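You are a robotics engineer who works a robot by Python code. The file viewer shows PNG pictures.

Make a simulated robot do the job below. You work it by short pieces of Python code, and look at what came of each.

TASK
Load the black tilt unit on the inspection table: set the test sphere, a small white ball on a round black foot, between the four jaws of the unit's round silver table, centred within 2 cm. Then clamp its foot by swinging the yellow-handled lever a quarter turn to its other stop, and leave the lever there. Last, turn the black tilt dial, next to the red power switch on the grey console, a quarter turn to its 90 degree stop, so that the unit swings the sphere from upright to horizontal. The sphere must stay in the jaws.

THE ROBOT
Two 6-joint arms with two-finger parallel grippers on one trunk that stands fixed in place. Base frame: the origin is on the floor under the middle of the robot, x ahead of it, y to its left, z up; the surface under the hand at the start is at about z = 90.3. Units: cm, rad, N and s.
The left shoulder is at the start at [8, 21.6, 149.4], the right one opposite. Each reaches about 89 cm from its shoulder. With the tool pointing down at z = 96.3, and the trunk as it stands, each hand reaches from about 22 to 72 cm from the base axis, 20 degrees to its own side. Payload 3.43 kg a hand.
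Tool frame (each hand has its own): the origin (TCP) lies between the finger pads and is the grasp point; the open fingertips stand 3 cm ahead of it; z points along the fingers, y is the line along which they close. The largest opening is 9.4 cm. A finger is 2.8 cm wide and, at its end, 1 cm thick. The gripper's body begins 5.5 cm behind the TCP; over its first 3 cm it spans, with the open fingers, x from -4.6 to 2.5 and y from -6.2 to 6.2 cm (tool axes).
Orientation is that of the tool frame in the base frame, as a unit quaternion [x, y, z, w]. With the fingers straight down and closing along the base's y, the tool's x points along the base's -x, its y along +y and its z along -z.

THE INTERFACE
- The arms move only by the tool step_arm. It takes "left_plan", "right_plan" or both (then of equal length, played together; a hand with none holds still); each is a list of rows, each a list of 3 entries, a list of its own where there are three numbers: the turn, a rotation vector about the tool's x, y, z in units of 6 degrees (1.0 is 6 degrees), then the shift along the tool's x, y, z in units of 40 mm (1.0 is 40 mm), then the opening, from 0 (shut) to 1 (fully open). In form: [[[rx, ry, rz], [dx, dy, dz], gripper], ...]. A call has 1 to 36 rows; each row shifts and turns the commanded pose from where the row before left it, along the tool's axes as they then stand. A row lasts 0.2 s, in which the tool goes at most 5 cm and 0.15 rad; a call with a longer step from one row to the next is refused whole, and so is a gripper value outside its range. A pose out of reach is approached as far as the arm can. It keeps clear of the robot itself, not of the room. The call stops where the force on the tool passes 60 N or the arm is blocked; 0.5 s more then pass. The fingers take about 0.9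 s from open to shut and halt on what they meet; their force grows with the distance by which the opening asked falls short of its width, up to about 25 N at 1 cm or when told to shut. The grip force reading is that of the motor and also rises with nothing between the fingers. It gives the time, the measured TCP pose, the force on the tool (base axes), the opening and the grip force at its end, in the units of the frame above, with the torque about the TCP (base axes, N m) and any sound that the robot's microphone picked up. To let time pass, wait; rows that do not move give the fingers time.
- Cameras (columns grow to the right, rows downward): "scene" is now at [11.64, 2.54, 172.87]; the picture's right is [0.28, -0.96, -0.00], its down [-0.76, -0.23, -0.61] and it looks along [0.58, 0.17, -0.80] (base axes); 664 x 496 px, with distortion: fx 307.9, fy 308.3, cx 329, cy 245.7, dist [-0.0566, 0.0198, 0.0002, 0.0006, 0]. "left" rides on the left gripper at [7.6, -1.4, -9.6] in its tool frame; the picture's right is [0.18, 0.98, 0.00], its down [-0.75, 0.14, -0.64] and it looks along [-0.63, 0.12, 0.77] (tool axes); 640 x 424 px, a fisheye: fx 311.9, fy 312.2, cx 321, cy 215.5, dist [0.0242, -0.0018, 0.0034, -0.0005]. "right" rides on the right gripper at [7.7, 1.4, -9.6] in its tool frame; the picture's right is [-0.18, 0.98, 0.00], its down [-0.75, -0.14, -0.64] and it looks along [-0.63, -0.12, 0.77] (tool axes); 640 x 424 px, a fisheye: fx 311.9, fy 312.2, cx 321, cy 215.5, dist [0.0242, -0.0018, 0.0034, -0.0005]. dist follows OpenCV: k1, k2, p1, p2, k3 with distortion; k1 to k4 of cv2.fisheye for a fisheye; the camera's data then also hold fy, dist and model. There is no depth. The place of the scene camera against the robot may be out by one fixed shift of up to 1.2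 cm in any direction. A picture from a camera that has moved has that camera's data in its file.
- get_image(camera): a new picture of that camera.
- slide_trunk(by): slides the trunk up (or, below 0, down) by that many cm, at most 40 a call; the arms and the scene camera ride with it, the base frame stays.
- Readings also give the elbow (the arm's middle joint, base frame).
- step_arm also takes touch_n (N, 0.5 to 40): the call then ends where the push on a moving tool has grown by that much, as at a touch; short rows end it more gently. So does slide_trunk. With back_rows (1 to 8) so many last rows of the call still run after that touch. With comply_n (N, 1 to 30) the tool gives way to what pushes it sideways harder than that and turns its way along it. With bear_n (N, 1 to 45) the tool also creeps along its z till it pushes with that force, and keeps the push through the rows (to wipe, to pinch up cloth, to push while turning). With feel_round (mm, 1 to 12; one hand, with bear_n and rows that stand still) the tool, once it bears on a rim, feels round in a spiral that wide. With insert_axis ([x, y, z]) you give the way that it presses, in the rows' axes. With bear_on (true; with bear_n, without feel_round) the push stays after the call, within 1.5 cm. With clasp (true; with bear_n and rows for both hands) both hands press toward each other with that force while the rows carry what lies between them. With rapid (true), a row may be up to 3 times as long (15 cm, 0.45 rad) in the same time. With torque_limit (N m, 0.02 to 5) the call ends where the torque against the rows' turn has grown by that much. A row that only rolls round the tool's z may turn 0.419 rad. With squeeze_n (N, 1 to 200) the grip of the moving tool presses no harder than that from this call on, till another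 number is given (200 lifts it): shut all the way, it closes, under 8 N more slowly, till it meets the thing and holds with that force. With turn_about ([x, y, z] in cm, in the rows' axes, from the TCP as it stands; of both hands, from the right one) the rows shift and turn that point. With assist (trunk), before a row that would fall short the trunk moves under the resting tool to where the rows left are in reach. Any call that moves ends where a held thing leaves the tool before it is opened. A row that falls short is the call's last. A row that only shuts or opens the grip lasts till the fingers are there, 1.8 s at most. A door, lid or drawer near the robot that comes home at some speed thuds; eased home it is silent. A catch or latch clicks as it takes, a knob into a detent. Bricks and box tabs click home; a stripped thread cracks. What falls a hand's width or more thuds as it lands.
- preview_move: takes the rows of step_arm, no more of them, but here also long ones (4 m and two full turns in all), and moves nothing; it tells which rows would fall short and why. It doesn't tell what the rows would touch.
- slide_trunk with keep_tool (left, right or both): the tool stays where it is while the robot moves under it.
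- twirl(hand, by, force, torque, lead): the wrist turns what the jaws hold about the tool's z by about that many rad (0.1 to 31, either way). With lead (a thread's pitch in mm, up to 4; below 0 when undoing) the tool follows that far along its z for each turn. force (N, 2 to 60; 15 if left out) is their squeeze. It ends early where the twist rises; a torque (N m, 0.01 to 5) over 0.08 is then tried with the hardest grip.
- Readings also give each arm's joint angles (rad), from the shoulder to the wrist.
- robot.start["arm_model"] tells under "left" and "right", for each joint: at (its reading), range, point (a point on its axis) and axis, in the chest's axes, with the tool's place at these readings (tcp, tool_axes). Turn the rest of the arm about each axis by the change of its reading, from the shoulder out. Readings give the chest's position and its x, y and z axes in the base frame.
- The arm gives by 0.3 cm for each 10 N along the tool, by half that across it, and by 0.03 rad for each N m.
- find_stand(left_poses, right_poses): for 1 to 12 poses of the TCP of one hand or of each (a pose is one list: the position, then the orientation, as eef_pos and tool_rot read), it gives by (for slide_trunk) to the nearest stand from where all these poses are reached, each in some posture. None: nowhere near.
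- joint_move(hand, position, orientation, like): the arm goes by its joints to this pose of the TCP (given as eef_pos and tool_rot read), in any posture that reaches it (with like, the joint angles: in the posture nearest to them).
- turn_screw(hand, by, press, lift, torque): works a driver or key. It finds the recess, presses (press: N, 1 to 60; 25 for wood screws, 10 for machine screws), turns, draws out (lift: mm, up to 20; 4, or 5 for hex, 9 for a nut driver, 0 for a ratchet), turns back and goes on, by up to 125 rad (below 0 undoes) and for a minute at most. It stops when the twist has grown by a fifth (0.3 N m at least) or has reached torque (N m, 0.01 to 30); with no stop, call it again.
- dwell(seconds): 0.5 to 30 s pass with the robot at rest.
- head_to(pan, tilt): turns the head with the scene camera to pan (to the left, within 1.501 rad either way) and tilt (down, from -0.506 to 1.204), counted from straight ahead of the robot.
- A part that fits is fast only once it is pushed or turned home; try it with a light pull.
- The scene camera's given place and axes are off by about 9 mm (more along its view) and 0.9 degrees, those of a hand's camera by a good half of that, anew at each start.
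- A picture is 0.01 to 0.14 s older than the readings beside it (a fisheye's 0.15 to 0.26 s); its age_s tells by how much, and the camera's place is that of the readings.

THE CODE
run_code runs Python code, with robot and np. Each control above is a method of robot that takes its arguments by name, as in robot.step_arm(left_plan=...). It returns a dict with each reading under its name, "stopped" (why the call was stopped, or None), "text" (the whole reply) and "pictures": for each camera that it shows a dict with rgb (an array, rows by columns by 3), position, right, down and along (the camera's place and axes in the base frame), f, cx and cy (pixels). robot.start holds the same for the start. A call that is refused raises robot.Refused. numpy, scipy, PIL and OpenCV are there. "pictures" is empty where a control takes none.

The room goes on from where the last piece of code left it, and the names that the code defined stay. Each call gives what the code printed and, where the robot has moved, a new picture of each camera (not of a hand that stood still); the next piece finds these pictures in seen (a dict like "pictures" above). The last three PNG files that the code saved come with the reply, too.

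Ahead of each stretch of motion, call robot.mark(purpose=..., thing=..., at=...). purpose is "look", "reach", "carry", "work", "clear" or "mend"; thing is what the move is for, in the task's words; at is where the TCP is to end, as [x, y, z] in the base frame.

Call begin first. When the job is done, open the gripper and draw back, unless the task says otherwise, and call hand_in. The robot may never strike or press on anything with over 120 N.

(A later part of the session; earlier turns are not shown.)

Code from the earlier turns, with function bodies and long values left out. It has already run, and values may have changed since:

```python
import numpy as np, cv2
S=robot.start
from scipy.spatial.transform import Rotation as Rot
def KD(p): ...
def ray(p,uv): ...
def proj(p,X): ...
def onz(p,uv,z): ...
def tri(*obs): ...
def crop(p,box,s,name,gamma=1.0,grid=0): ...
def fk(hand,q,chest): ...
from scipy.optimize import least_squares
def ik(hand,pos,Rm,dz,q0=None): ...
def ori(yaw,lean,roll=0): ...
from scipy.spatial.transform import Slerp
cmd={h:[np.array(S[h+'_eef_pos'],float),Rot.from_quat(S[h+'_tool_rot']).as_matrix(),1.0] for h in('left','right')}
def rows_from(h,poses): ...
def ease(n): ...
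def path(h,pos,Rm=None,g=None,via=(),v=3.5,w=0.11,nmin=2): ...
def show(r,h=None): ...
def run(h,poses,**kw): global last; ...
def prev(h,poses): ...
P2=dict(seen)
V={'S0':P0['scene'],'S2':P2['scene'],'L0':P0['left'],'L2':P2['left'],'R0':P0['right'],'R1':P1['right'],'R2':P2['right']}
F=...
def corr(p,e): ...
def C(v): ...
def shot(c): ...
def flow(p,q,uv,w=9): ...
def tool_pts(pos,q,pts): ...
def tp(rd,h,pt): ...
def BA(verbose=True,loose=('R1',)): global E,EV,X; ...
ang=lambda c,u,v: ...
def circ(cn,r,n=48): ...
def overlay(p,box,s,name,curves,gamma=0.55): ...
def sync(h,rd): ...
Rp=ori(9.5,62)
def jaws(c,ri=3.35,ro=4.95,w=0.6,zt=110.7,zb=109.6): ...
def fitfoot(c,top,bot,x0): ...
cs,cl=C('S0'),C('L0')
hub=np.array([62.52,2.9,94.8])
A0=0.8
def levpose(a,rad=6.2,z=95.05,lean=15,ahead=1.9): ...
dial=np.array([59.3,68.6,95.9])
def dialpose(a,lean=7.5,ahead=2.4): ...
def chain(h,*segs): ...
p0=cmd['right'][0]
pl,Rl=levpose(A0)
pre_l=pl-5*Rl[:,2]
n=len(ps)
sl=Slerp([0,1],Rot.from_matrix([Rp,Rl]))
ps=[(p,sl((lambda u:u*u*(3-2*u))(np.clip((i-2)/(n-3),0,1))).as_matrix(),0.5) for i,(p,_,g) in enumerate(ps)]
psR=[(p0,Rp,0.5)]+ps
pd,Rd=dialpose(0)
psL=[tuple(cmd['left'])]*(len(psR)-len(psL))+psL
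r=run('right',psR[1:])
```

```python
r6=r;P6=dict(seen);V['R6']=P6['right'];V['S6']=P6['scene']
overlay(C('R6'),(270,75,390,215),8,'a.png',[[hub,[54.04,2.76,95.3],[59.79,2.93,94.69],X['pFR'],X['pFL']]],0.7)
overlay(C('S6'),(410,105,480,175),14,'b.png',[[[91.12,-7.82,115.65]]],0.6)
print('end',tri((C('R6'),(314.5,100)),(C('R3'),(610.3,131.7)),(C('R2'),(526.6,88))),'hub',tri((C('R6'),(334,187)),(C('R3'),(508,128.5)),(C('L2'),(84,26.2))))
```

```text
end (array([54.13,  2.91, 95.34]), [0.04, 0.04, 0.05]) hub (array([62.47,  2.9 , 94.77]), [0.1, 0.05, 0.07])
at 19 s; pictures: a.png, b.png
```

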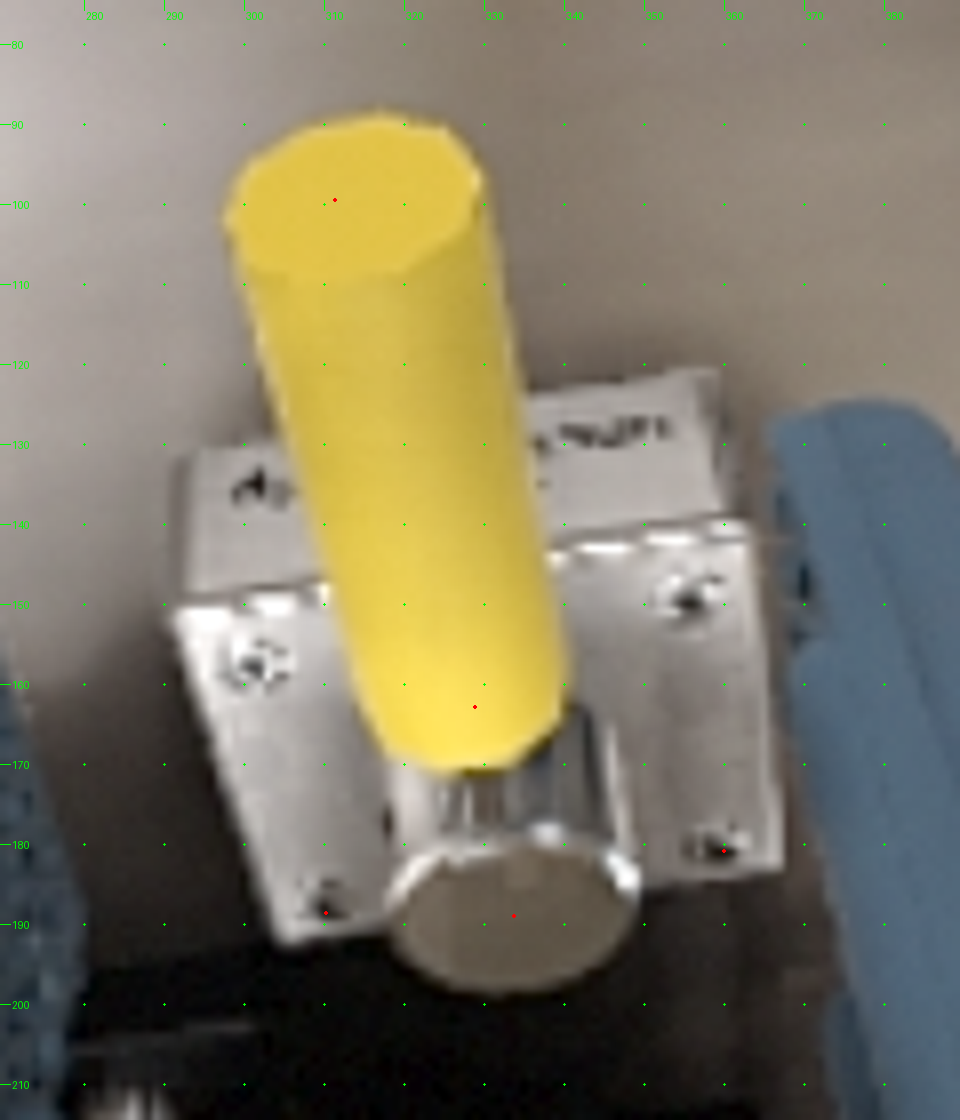

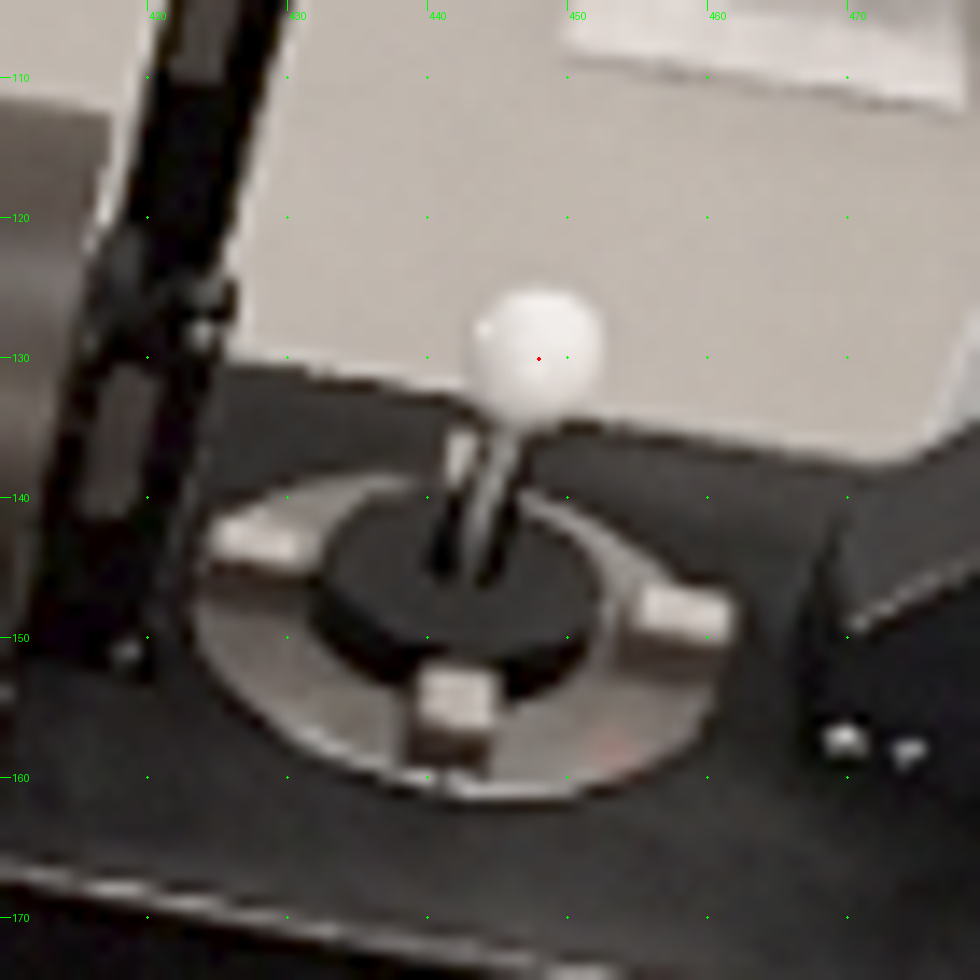

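```python
A0=0.3;pl,Rl=levpose(A0)
ps=path('right',pl,Rl,0.4,v=2.0)+[(pl,Rl,0.0)]
r=run('right',ps,squeeze_n=18)
assert 1.0<r['right_finger_gap']<2.2
angs=np.r_[1.5,3.5,6.5,np.arange(10.5,83,4.5),85.5,87.5,89,90,91]
ps=[(*levpose(a),0.0) for a in angs]
print(len(ps),robot.preview_move(right_plan=rows_from('right',ps))['text'])
robot.mark(purpose='work',thing='yellow-handled lever',at=levpose(90)[0].tolist())
r=run('right',ps,touch_n=12)
def yaw_of(rd,h):
    Rm=Rot.from_quat(rd[h+'_tool_rot']).as_matrix();return np.degrees(np.arctan2(-Rm[0,1],Rm[1,1]))
print(yaw_of(r,'right'))
```

```text
stopped None; t 21.4; right_eef_pos [55.79, 2.96, 96.95]; right_tool_rot [-0.002, 0.992, 0.001, 0.129]; right_force [-1.5, 0.9, 0.5]; right_wrist_torque [0.06, -0.07, -0.01]; right_finger_gap 1.79; right_finger_force 15.2; right_joint angles [-0.522, 0.443, 0.0, 1.581, -0.129, -1.796, 0.473]; right_elbow [24.66, -12.28, 106.18]; right joints allow a turn about the tool's z of [2.443, -3.491]; trunk travel left (down, up) [-70.6, 13.4]; chest position [-0.06, -0.03, 137.42]; 
25 every row is in reach
stopped None; t 26.8; right_eef_pos [62.42, -3.65, 96.87]; right_tool_rot [0.701, -0.7, -0.095, -0.092]; right_force [-3.1, 2.1, 1.0]; right_wrist_torque [-0.03, 0.05, -0.37]; right_finger_gap 1.79; right_finger_force 14.8; right_joint angles [-0.223, 0.642, 0.0, 1.239, 0.267, -1.817, -1.276]; right_elbow [31.92, -16.01, 110.75]; right joints allow a turn about the tool's z of [4.189, -1.571]; trunk travel left (down, up) [-70.6, 13.4]; chest position [-0.13, 0.05, 137.46]; heard click; 
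90.11254021988341
at 27 s; pictures: scene, right
```

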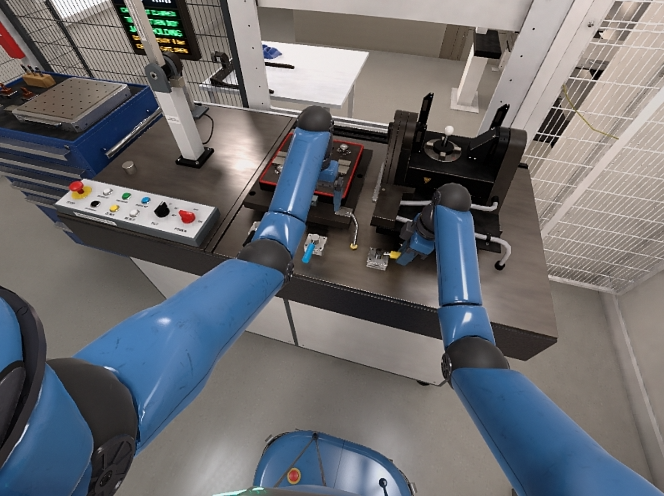

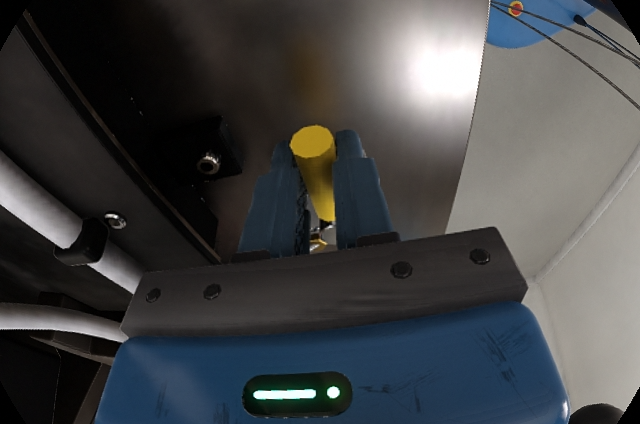

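```python
r7=r;P7=dict(seen)
crop(P7['scene'],(410,105,480,175),10,'a.png',0.6)
pc,Rc,_=cmd['right']
Rk=Rot.from_euler('y',-35,degrees=True).as_matrix()@Rc;pk=np.array([55,-12,113.])
ps=path('right',pk,Rk,0.4,via=[pc-10*Rc[:,2]],v=3.2,w=0.085)
n=len(ps);sl=Slerp([0,1],Rot.from_matrix([Rc,Rk]))
psR=[(pc,Rc,0.4)]+[(p,sl(np.clip((i-1)/(n-2),0,1)).as_matrix(),0.4) for i,(p,_,g) in enumerate(ps)]
dial=np.array([59.35,68.8,95.9])
pd,Rd=dialpose(0);ph=pd+[0,0,17]
qa=ik('left',cmd['left'][0],cmd['left'][1],-12)[0];qb=ik('left',ph,Rd,-12)[0];print(qa,qb)
chest=np.array(S['chest position'])+[0,0,-12]
psL=[(*fk('left',qa+(qb-qa)*e,chest)[:2],1-0.55*e) for e in ease(16)]
psL=[(p,Rot.from_matrix(Rm).as_matrix(),g) for p,Rm,g in psL];psL[-1]=(ph,Rd,0.45)
a=robot.preview_move(right_plan=rows_from('right',psR))['text'];b=robot.preview_move(left_plan=rows_from('left',psL))['text'];print(a,b)
if a.startswith('every') and b.startswith('every'):
    robot.mark(purpose='clear',thing='yellow-handled lever',at=pk.tolist())
    r=run('right',psR)
    robot.mark(purpose='reach',thing='black tilt dial',at=pd.tolist())
    r=run('left',psL);print(ph)
```

```text
[ 0.    0.85  0.    1.13 -0.   -1.98 -0.  ] [ 0.74  1.24  0.    0.64  0.   -1.76 -0.74]
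every row is in reach every row is in reach
stopped None; t 30.6; right_eef_pos [55.11, -11.92, 112.96]; right_tool_rot [0.702, -0.636, 0.123, -0.297]; right_force [-0.8, -0.3, 0.0]; right_wrist_torque [-0.01, -0.03, 0.01]; right_finger_gap 3.76; right_finger_force 0.0; right_joint angles [-0.117, 0.347, 0.0, 2.224, 0.209, -1.936, -1.412]; right_elbow [23.82, -19.56, 104.61]; right joints allow a turn about the tool's z of [4.363, -1.571]; trunk travel left (down, up) [-70.6, 13.4]; chest position [0.06, 0.04, 137.37]; 
stopped None; t 34.3; left_eef_pos [59.24, 68.62, 115.28]; left_tool_rot [0.001, 0.998, 0.044, 0.046]; left_force [-0.6, 0.0, 0.3]; left_wrist_torque [0.02, 0.02, -0.02]; left_finger_gap 4.21; left_finger_force 0.1; left_joint angles [0.744, 1.246, 0.0, 0.641, 0.0, -1.759, -0.745]; left_elbow [34.08, 45.83, 129.38]; left joints allow a turn about the tool's z of [2.269, -3.665]; trunk travel left (down, up) [-70.6, 13.4]; chest position [0.09, 0.05, 137.37]; 
[ 59.12  68.59 115.28]
at 34 s; pictures: scene, right, left, a.png
```

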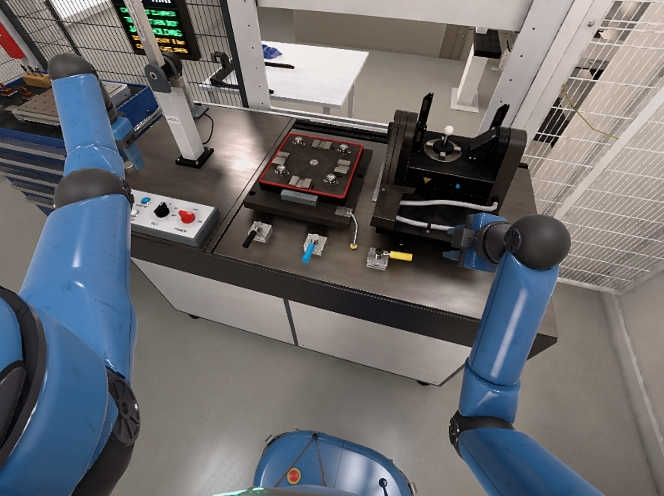

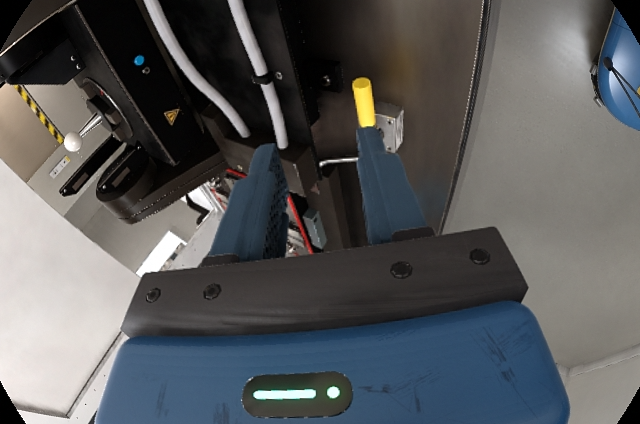

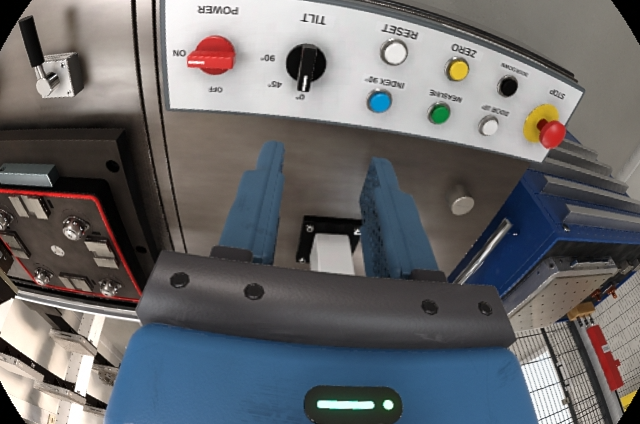

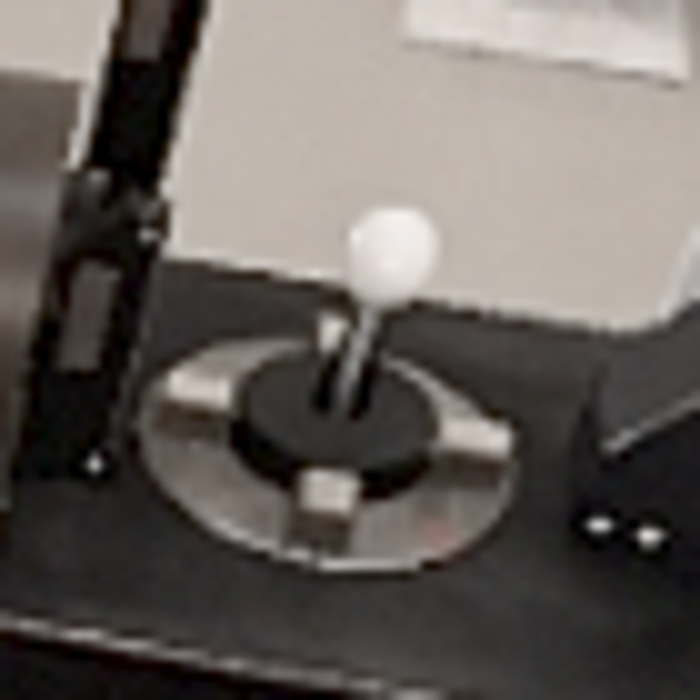

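```python
r8=r;P8=dict(seen);P8['left']=shot('left');V['L8']=P8['left'];V['S8']=P8['scene']
crop(P8['left'],(155,0,415,125),5.5,'a.png',0.6,10)
crop(P8['scene'],(110,0,210,70),8,'b.png',0.9)
print(tri((C('L8'),(303.5,85)),(C('S2'),(160.7,203.5))),tri((C('L8'),(301,97)),(C('S2'),(170,203.5))))
```

```text
(array([60.63, 68.5 , 96.82]), [0.35, 0.35]) (array([63.39, 68.61, 93.93]), [0.14, 0.14])
at 34 s; pictures: a.png, b.png
```

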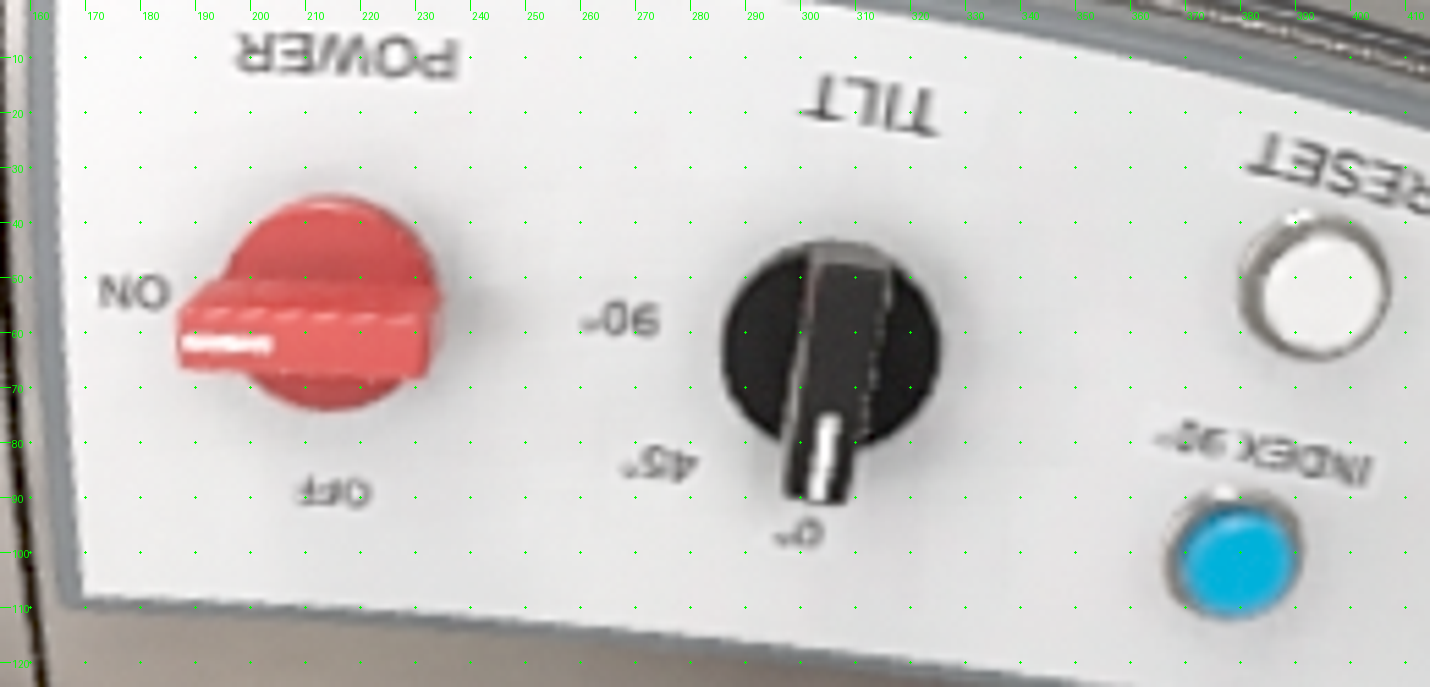

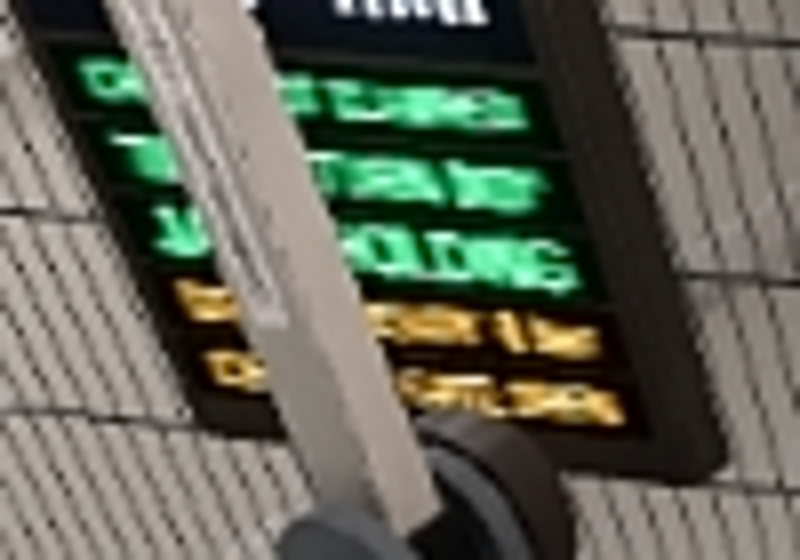

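```python
r=robot.slide_trunk(by=-12);show(r);r9=r
for h in cmd: cmd[h][0]=cmd[h][0]+[0,0,-12]
V['L9']=shot('left')
crop(V['L9'],(130,30,450,220),4.5,'a.png',0.6,10)
```

```text
stopped None; t 36.3; left_eef_pos [59.02, 68.56, 103.27]; left_tool_rot [0.001, 0.998, 0.044, 0.046]; left_force [0.3, -1.2, -0.1]; left_wrist_torque [0.0, -0.01, 0.01]; left_finger_gap 4.21; left_finger_force 0.1; left_joint angles [0.745, 1.243, 0.0, 0.648, -0.002, -1.761, -0.745]; left_elbow [34.38, 45.84, 117.05]; right_eef_pos [55.16, -12.0, 101.16]; right_tool_rot [0.702, -0.636, 0.123, -0.297]; right_force [0.9, 0.1, 0.9]; right_wrist_torque [-0.01, 0.02, 0.01]; right_finger_gap 3.76; right_finger_force 0.1; right_joint angles [-0.119, 0.346, 0.0, 2.225, 0.208, -1.936, -1.412]; right_elbow [23.49, -19.86, 92.58]; trunk travel left (down, up) [-58.6, 25.4]; chest position [-0.13, 0.08, 125.44];
at 36 s; pictures: scene, right, left, a.png
```

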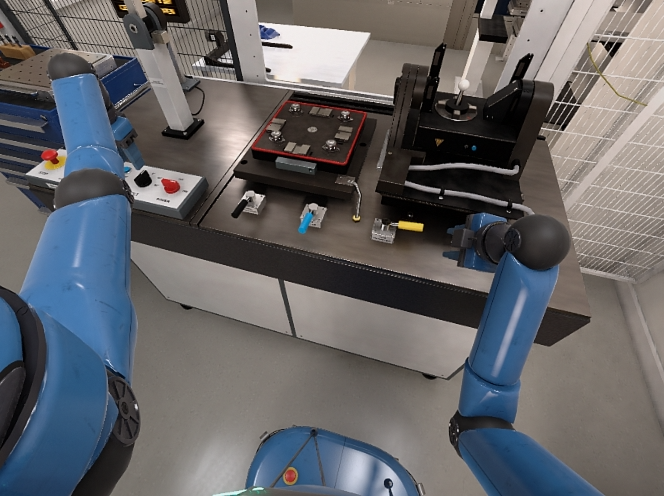

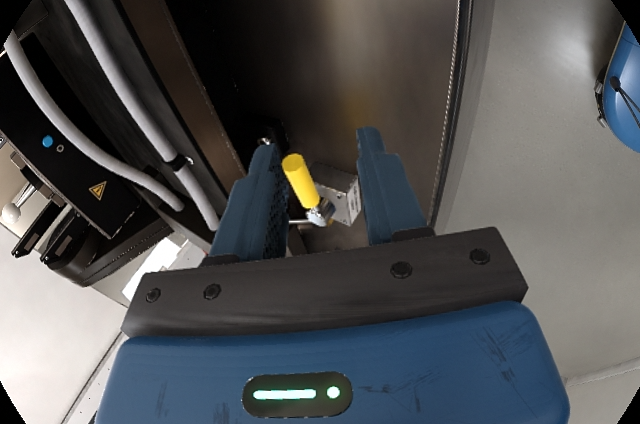

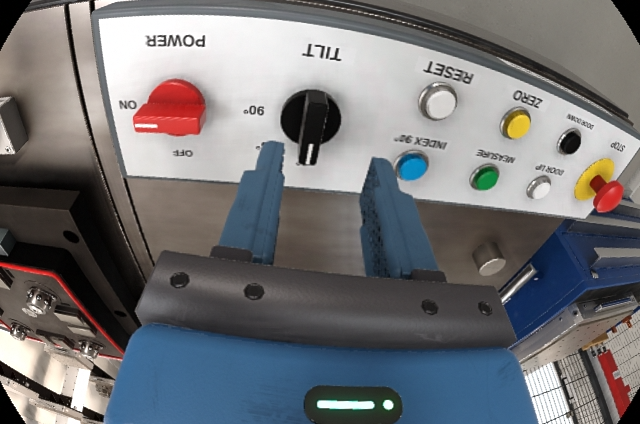

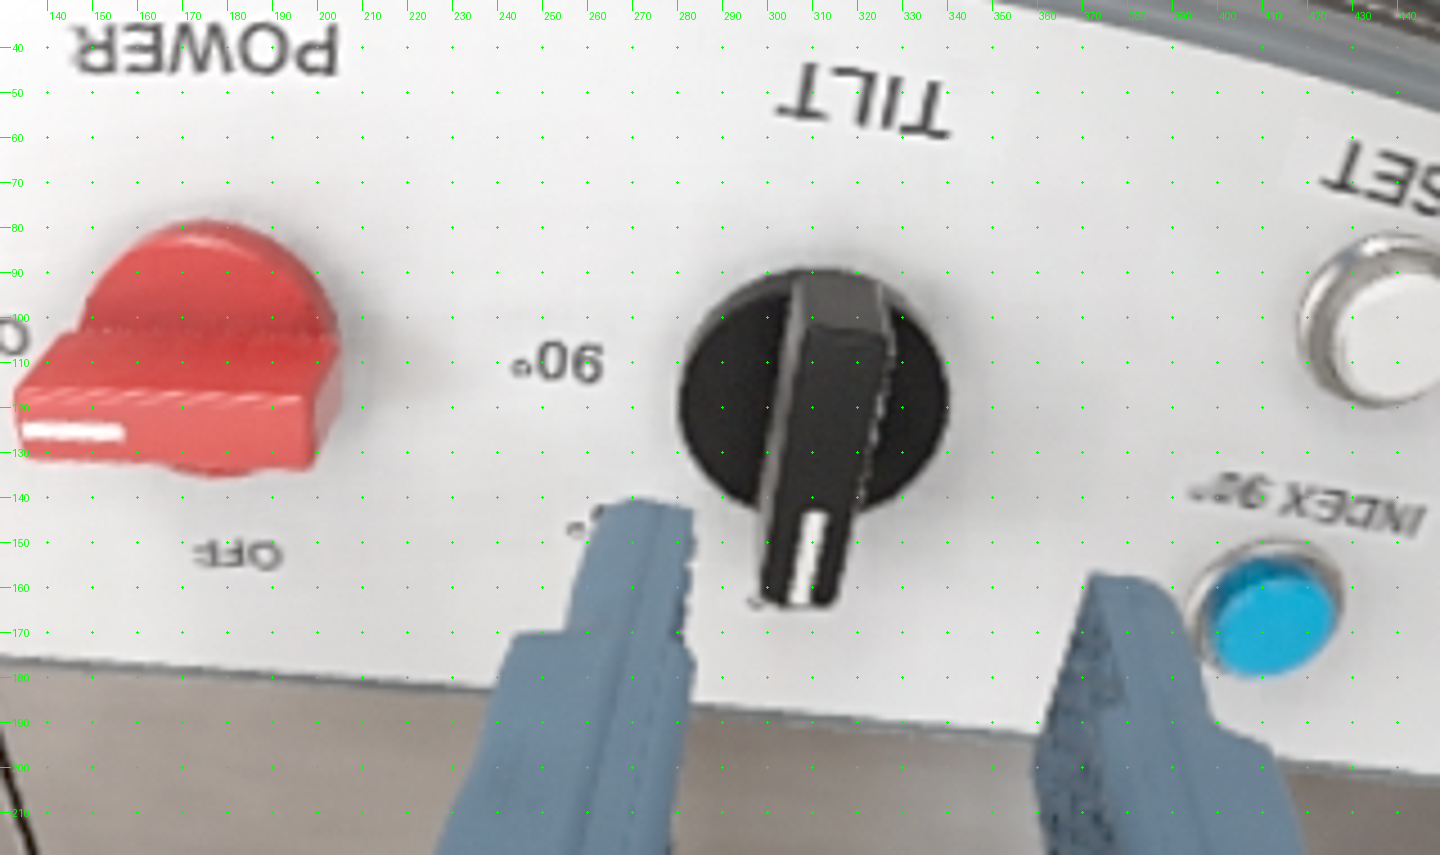

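```python
F['off']=dict(S0=(207.3,234),S2=(195,209.1),L0=(589.6,119.5),L8=(215.3,89),L9=(182.4,152.7))
F['90']=dict(S0=(187.4,239.6),S2=(173.4,214.9),L8=(267.3,57.7),L9=(253.5,110))
F['tilt']=dict(S0=(170.5,247.5),S2=(154,223.2),L8=(312.7,18.6),L9=(321.7,51.5))
F['power']=dict(S0=(194,253.6),S2=(180,229.9),L0=(613,68),L8=(217.5,9.7),L9=(175.3,40.3))
F['redmark']=dict(S0=(202,238.4),S2=(188.4,212.6),L0=(609,100),L8=(195.7,62),L9=(145.8,125.3))
F['mark']=dict(S0=(176.5,229.3),S2=(160.7,203.5),L8=(304.3,82.7),L9=(309,153.5))
F['bluebtn']=dict(S2=(144.7,199.3),L8=(379,101.6),L9=(412,168))
BA()
c=C('L9');zt=X['mark'][2]
print('bar top',[onz(c,uv,zt) for uv in [(305.5,101),(328,104),(298.5,163.5),(315,164.5)]])
pts=[(280.3,119),(284,103),(296,92.5),(340.3,119),(336,103),(335,134),(322,143),(286,134),(297,142),(311,88.7)]
for z in(94.2,94.5,94.8):
    Q=np.array([onz(c,uv,z)[:2] for uv in pts]);s=least_squares(lambda x:np.linalg.norm(Q-x[:2],axis=1)-x[2],[59,68,2]);print(z,s.x)
```

```text
S [ 0.26 -0.3   0.25] [0.02 0.37 0.37]
L [-0.11  0.29 -1.1 ] [ 0.44 -0.37  0.59]
R [-0.04  0.76 -0.69] [0.05 0.15 0.17]
loose [ 0.73 -0.22 -0.79]
led [ 80.52 -13.36 106.4 ] [0.12 0.08 0.08] {'S0': 0.1, 'S2': 0.3, 'L0': 0.4, 'R1': 0.3, 'R2': 0.3}
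tri [ 81.57  -5.23 105.87] [0.1  0.08 0.08] {'S0': 0.1, 'S2': 0.2, 'L0': 0.3, 'L2': 0.2, 'R1': 0.4, 'R2': 0.5}
brass [65.2  10.46 90.93] [0.08 0.07 0.13] {'S0': 0.4, 'S2': 0.9, 'L0': 0.1, 'L2': 0.3, 'R0': 0.5}
corner [ 81.48   0.27 108.97] [0.09 0.07 0.08] {'S0': 0.4, 'S2': 0.7, 'L0': 0.3, 'R0': 0.3, 'R1': 0.0, 'R2': 0.5}
screw2 [ 77.75   5.65 102.92] [0.09 0.07 0.09] {'S0': 0.2, 'S2': 0.1, 'L0': 0.2, 'L2': 0.3, 'R0': 0.2}
pFR [64.25  0.83 92.85] [0.08 0.08 0.1 ] {'S0': 0.4, 'S2': 0.2, 'L0': 0.2, 'L2': 0.6, 'R0': 0.4}
pFL [64.24  5.07 92.82] [0.08 0.08 0.11] {'S0': 0.4, 'L0': 0.4, 'L2': 0.4, 'R0': 0.3}
hub [62.5   2.85 94.74] [0.08 0.08 0.07] {'S2': 0.8, 'L0': 1.1, 'L2': 0.5, 'R2': 0.6}
ball [ 58.53 -11.18  96.2 ] [0.16 0.05 0.04] {'S0': 0.2, 'S2': 0.3, 'R2': 0.8, 'R3': 0.6}
levend [54.01  2.83 95.37] [0.12 0.13 0.06] {'S0': 0.1, 'S2': 0.2, 'R2': 0.0}
pscrew [74.93 17.2  94.95] [0.11 0.07 0.15] {'L0': 0.3, 'L2': 0.5, 'R0': 0.5}
clip [68.53 -8.08 99.97] [0.08 0.07 0.11] {'S0': 0.2, 'S2': 0.2, 'L0': 0.0, 'R0': 0.0}
mastlo [ 87.98  -1.63 109.81] [0.16 0.1  0.11] {'S0': 0.4, 'L0': 0.2, 'R1': 0.2}
masthi [ 96.76  -1.43 121.  ] [0.13 0.06 0.06] {'S0': 0.2, 'S2': 0.5, 'L0': 0.0, 'R1': 1.0, 'R4': 0.4}
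jawF [ 86.72  -7.79 110.8 ] [0.15 0.1  0.1 ] {'S0': 0.3, 'S2': 0.3, 'L0': 0.2, 'R1': 0.2}
jawR [ 90.78 -11.94 110.93] [0.18 0.07 0.09] {'S0': 0.2, 'S2': 0.2, 'L0': 1.4, 'R1': 0.8, 'R4': 0.6}
jawL [ 91.1   -3.72 110.78] [0.24 0.09 0.11] {'S0': 0.4, 'S2': 0.4, 'R1': 0.2, 'R4': 0.2}
jawB [ 95.11  -7.9  110.88] [0.34 0.12 0.15] {'S0': 0.0, 'S2': 0.1, 'R1': 0.0}
blk [ 67.21   6.59 102.8 ] [0.07 0.08 0.08] {'S0': 0.8, 'L0': 0.5, 'L2': 0.4, 'R0': 0.1}
off [63.42 59.47 93.9 ] [0.11 0.07 0.14] {'S0': 0.3, 'S2': 0.0, 'L0': 0.2, 'L8': 0.5, 'L9': 0.3}
90 [59.6  64.67 93.79] [0.13 0.07 0.24] {'S0': 0.3, 'S2': 0.1, 'L8': 0.6, 'L9': 0.3}
tilt [55.08 68.48 93.7 ] [0.11 0.08 0.29] {'S0': 0.3, 'S2': 0.1, 'L8': 0.6, 'L9': 0.4}
power [55.03 59.48 93.84] [0.08 0.07 0.15] {'S0': 0.2, 'S2': 0.4, 'L0': 0.3, 'L8': 0.9, 'L9': 0.4}
redmark [59.53 58.19 96.68] [0.09 0.07 0.13] {'S0': 0.2, 'S2': 0.2, 'L0': 0.8, 'L8': 0.9, 'L9': 0.4}
mark [60.81 68.49 96.6 ] [0.15 0.07 0.24] {'S0': 0.2, 'S2': 0.7, 'L8': 0.5, 'L9': 0.2}
bluebtn [62.5  76.94 94.35] [0.19 0.17 0.3 ] {'S2': 0.1, 'L8': 0.5, 'L9': 0.3}
[('R0', [-0.7, -0.5]), ('R0', [0.3, 1.8]), ('R0', [-2.2, 0.8]), ('R2', [2.0, -1.3]), ('R2', [-0.6, -0.2]), ('R2', [2.6, 1.2]), ('L0', [0.7, -0.4]), ('L0', [-1.4, -1.6])]
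bar top [array([57.28, 67.76, 96.6 ]), array([57.29, 69.04, 96.6 ]), array([61.65, 67.95, 96.6 ]), array([61.61, 69.02, 96.6 ])]
94.2 [59.57 68.51  2.07]
94.5 [59.42 68.47  2.04]
94.8 [59.26 68.44  2.  ]
at 36 s; pictures: none, as the robot has not moved
```

```python
dial=np.array([59.52,68.49,95.8]);pd,Rd=dialpose(0)
robot.mark(purpose='reach',thing='black tilt dial',at=pd.tolist())
r=run('left',path('left',pd,Rd,0.33,v=2.0)+[(pd,Rd,0.0)],squeeze_n=16)
assert 0.8<r['left_finger_gap']<1.7
angs=-np.r_[2,5,9,np.arange(14,82,5.5),84.5,87.5,89.5,91,92]
ps=[(*dialpose(a),0.0) for a in angs]
pv=robot.preview_move(left_plan=rows_from('left',ps))['text'];print(pv)
assert pv.startswith('every')
robot.mark(purpose='work',thing='black tilt dial',at=pd.tolist())
r=run('left',ps,torque_limit=0.45);print(yaw_of(r,'left'))
```

```text
stopped None; t 38.7; left_eef_pos [59.24, 68.31, 98.28]; left_tool_rot [0.001, 0.998, 0.041, 0.048]; left_force [0.4, 0.2, 0.3]; left_wrist_torque [-0.19, 0.01, 0.01]; left_finger_gap 1.32; left_finger_force 16.5; left_joint angles [0.74, 1.187, 0.0, 0.604, 0.003, -1.665, -0.74]; left_elbow [33.61, 45.11, 115.27]; left joints allow a turn about the tool's z of [2.269, -3.665]; trunk travel left (down, up) [-58.6, 25.4]; chest position [-0.11, 0.1, 125.43]; 
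every row is in reach
stopped stopped in row 21 (left hand): the torque grew by the amount asked; the commanded pose is now the measured one; t 43.5; left_eef_pos [59.31, 68.32, 98.11]; left_tool_rot [0.708, 0.704, 0.059, -0.002]; left_force [0.9, 1.1, -0.2]; left_wrist_torque [0.04, 0.23, 0.21]; left_finger_gap 1.32; left_finger_force 14.4; left_joint angles [0.737, 1.203, 0.0, 0.572, -0.01, -1.658, -2.313]; left_elbow [34.08, 45.42, 115.76]; left joints allow a turn about the tool's z of [0.698, -5.236]; trunk travel left (down, up) [-58.6, 25.4]; chest position [-0.09, 0.11, 125.43]; heard click, click; stopped in row 21 (left hand) the torque grew by the amount asked; the commanded pose is now the measured one; 
-90.52432995002479
at 43 s; pictures: scene, left
```

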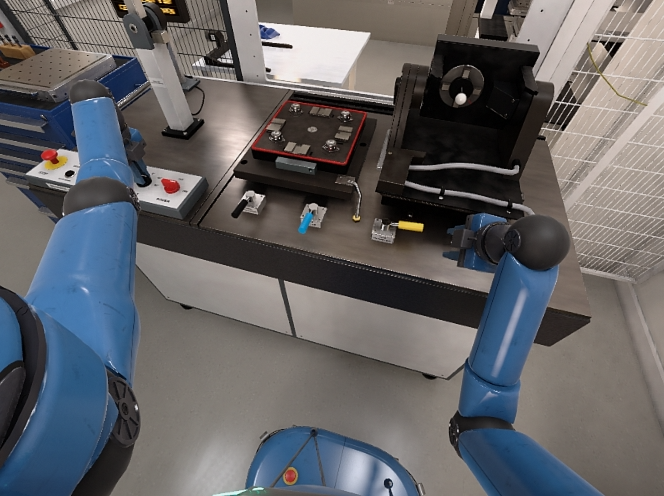

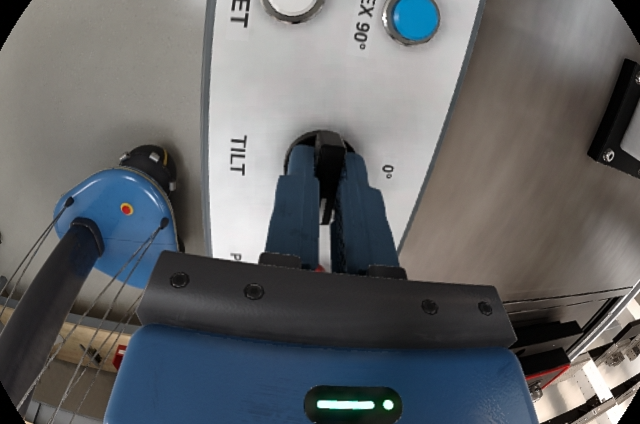

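```python
pc,Rc,_=cmd['left'];pk=pc+[-0.6,-0.6,12]
ps=[(pc,Rc,0.35)];keep=list(cmd['left']);cmd['left']=[pc,Rc,0.35]
ps+=path('left',pk,Rc,0.7,v=3.0);cmd['left']=keep
pv=robot.preview_move(left_plan=rows_from('left',ps))['text'];print(pv)
assert pv.startswith('every')
robot.mark(purpose='clear',thing='black tilt dial',at=pk.tolist())
r=run('left',ps)
V['SE'],V['RE'],V['LE']=shot('scene'),shot('right'),shot('left')
crop(V['SE'],(360,20,570,250),5,'a.png',0.55,10)
crop(V['RE'],(0,60,400,330),3.3,'b.png',0.55,20)
crop(V['LE'],(230,20,430,200),5,'c.png',0.7,10)
```

```text
every row is in reach
stopped None; t 45.9; left_eef_pos [58.6, 67.67, 110.12]; left_tool_rot [0.709, 0.703, 0.062, -0.001]; left_force [-0.1, -1.0, 0.1]; left_wrist_torque [0.01, -0.03, 0.03]; left_finger_gap 6.61; left_finger_force 0.0; left_joint angles [0.737, 1.299, 0.0, 0.752, -0.009, -1.923, -2.32]; left_elbow [34.54, 45.57, 119.44]; left joints allow a turn about the tool's z of [0.698, -5.236]; trunk travel left (down, up) [-58.6, 25.4]; chest position [-0.12, 0.07, 125.43];
at 46 s; pictures: scene, left, a.png, b.png, c.png
```

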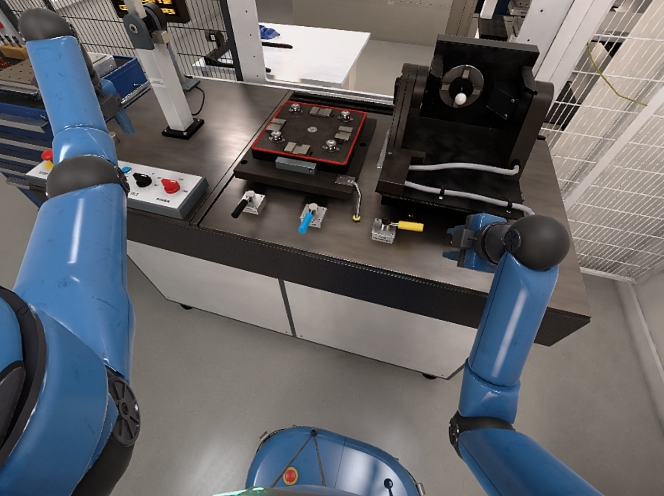

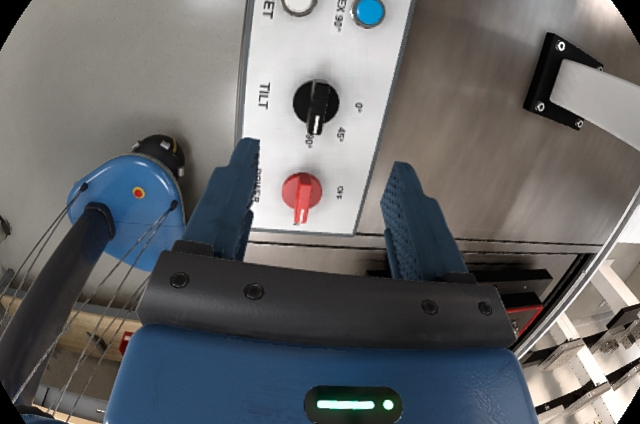

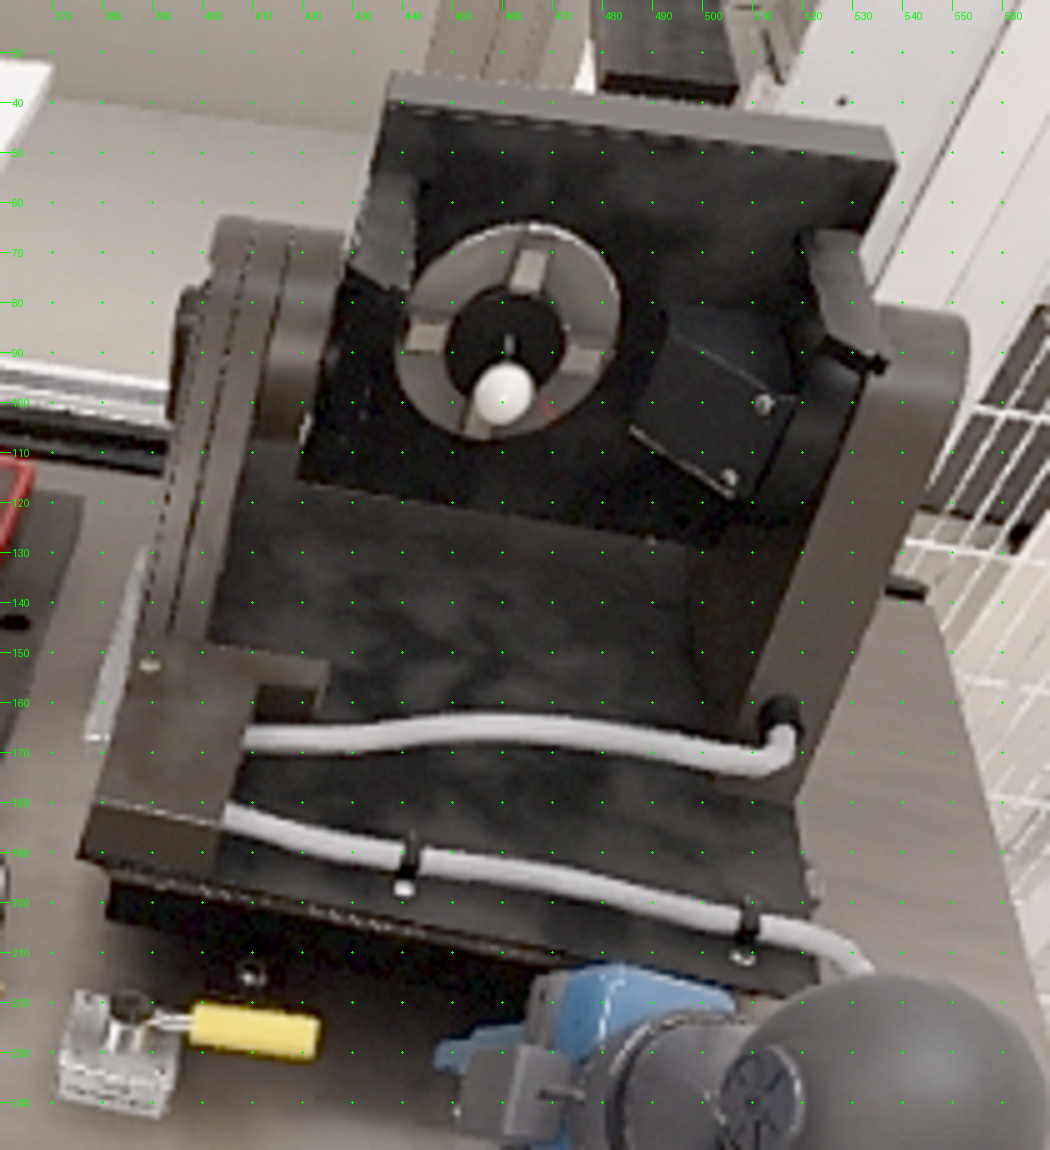

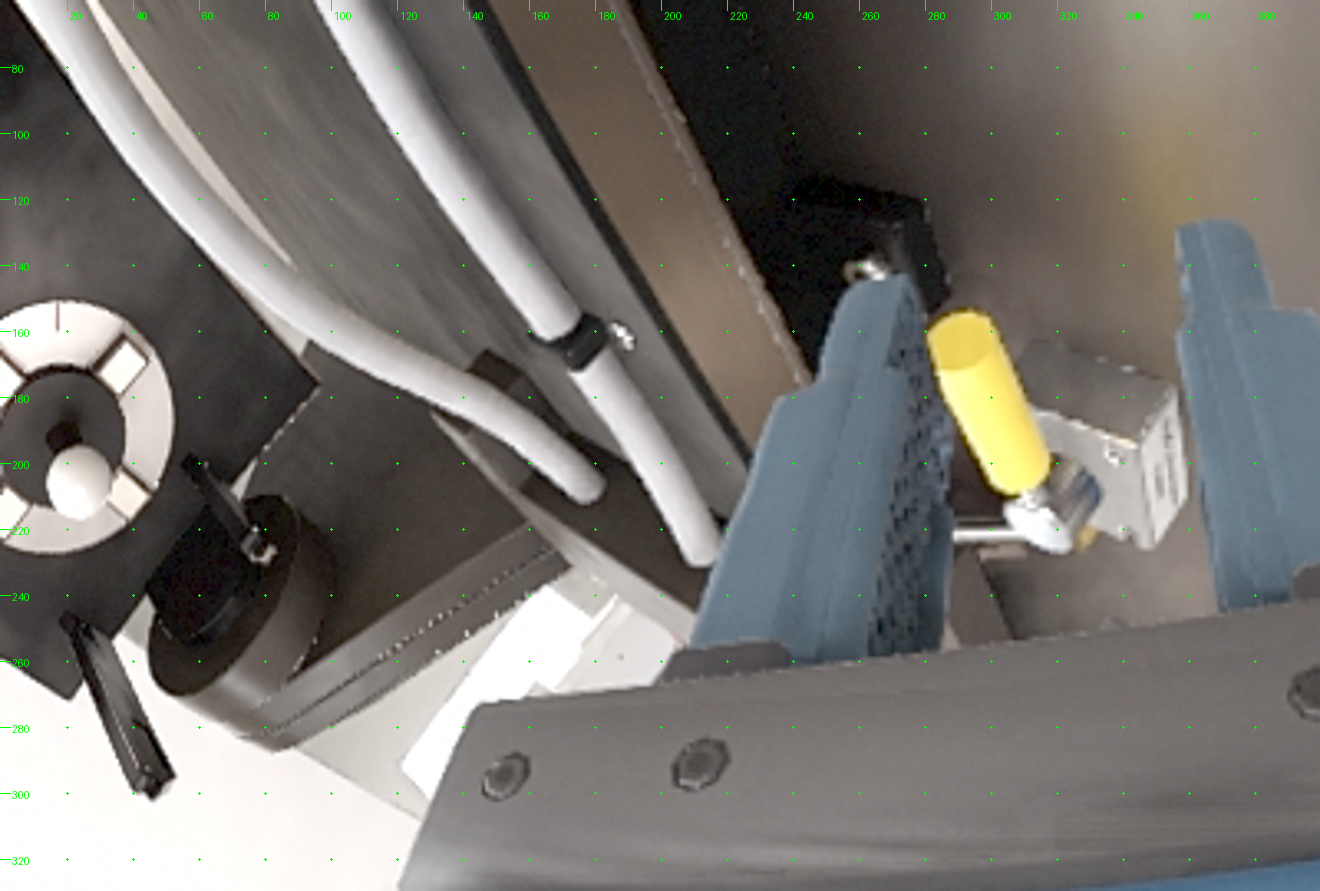

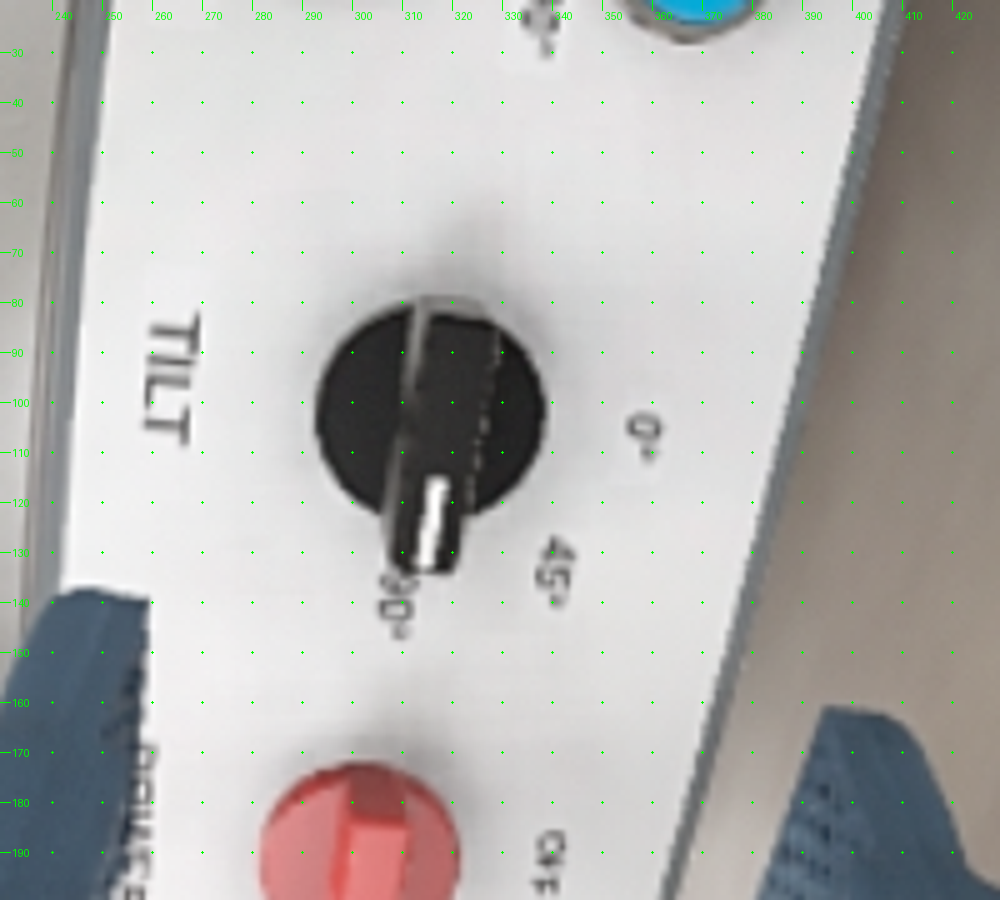

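```python
b=tri((C('SE'),(460.3,98.3)),(C('RE'),(23.5,205.5)));print('ball',b)
print('foot',tri((C('SE'),(460.7,89.5)),(C('RE'),(18.5,191))))
print('cradle corners',tri((C('SE'),(419,115.5)),(C('RE'),(96,175.5))),tri((C('SE'),(436.5,40.5)),(C('RE'),(21,271.5))))
e=tri((C('SE'),(422.5,227)),(C('RE'),(291,162.5)));d=e[0]-hub;print('lever',e,np.degrees(np.arctan2(-d[1],-d[0])))
d=onz(C('LE'),(314.8,132.5),96.6)-onz(C('LE'),(322.3,83.5),96.6);print('dial',np.degrees(np.arctan2(d[1],d[0])))
```

```text
ball (array([ 88.57,  -7.91, 113.47]), [0.02, 0.02])
foot (array([ 93.54,  -7.99, 113.3 ]), [0.03, 0.03])
cradle corners (array([ 95.31,   0.28, 104.09]), [0.05, 0.05]) (array([ 95.34,   0.43, 122.66]), [0.01, 0.01])
lever (array([62.45, -5.65, 95.47]), [0.02, 0.02]) 89.53092222712067
dial -89.33874384152551
at 46 s; pictures: none, as the robot has not moved
```

Request:
hand_in()

```text
Handed in.
```

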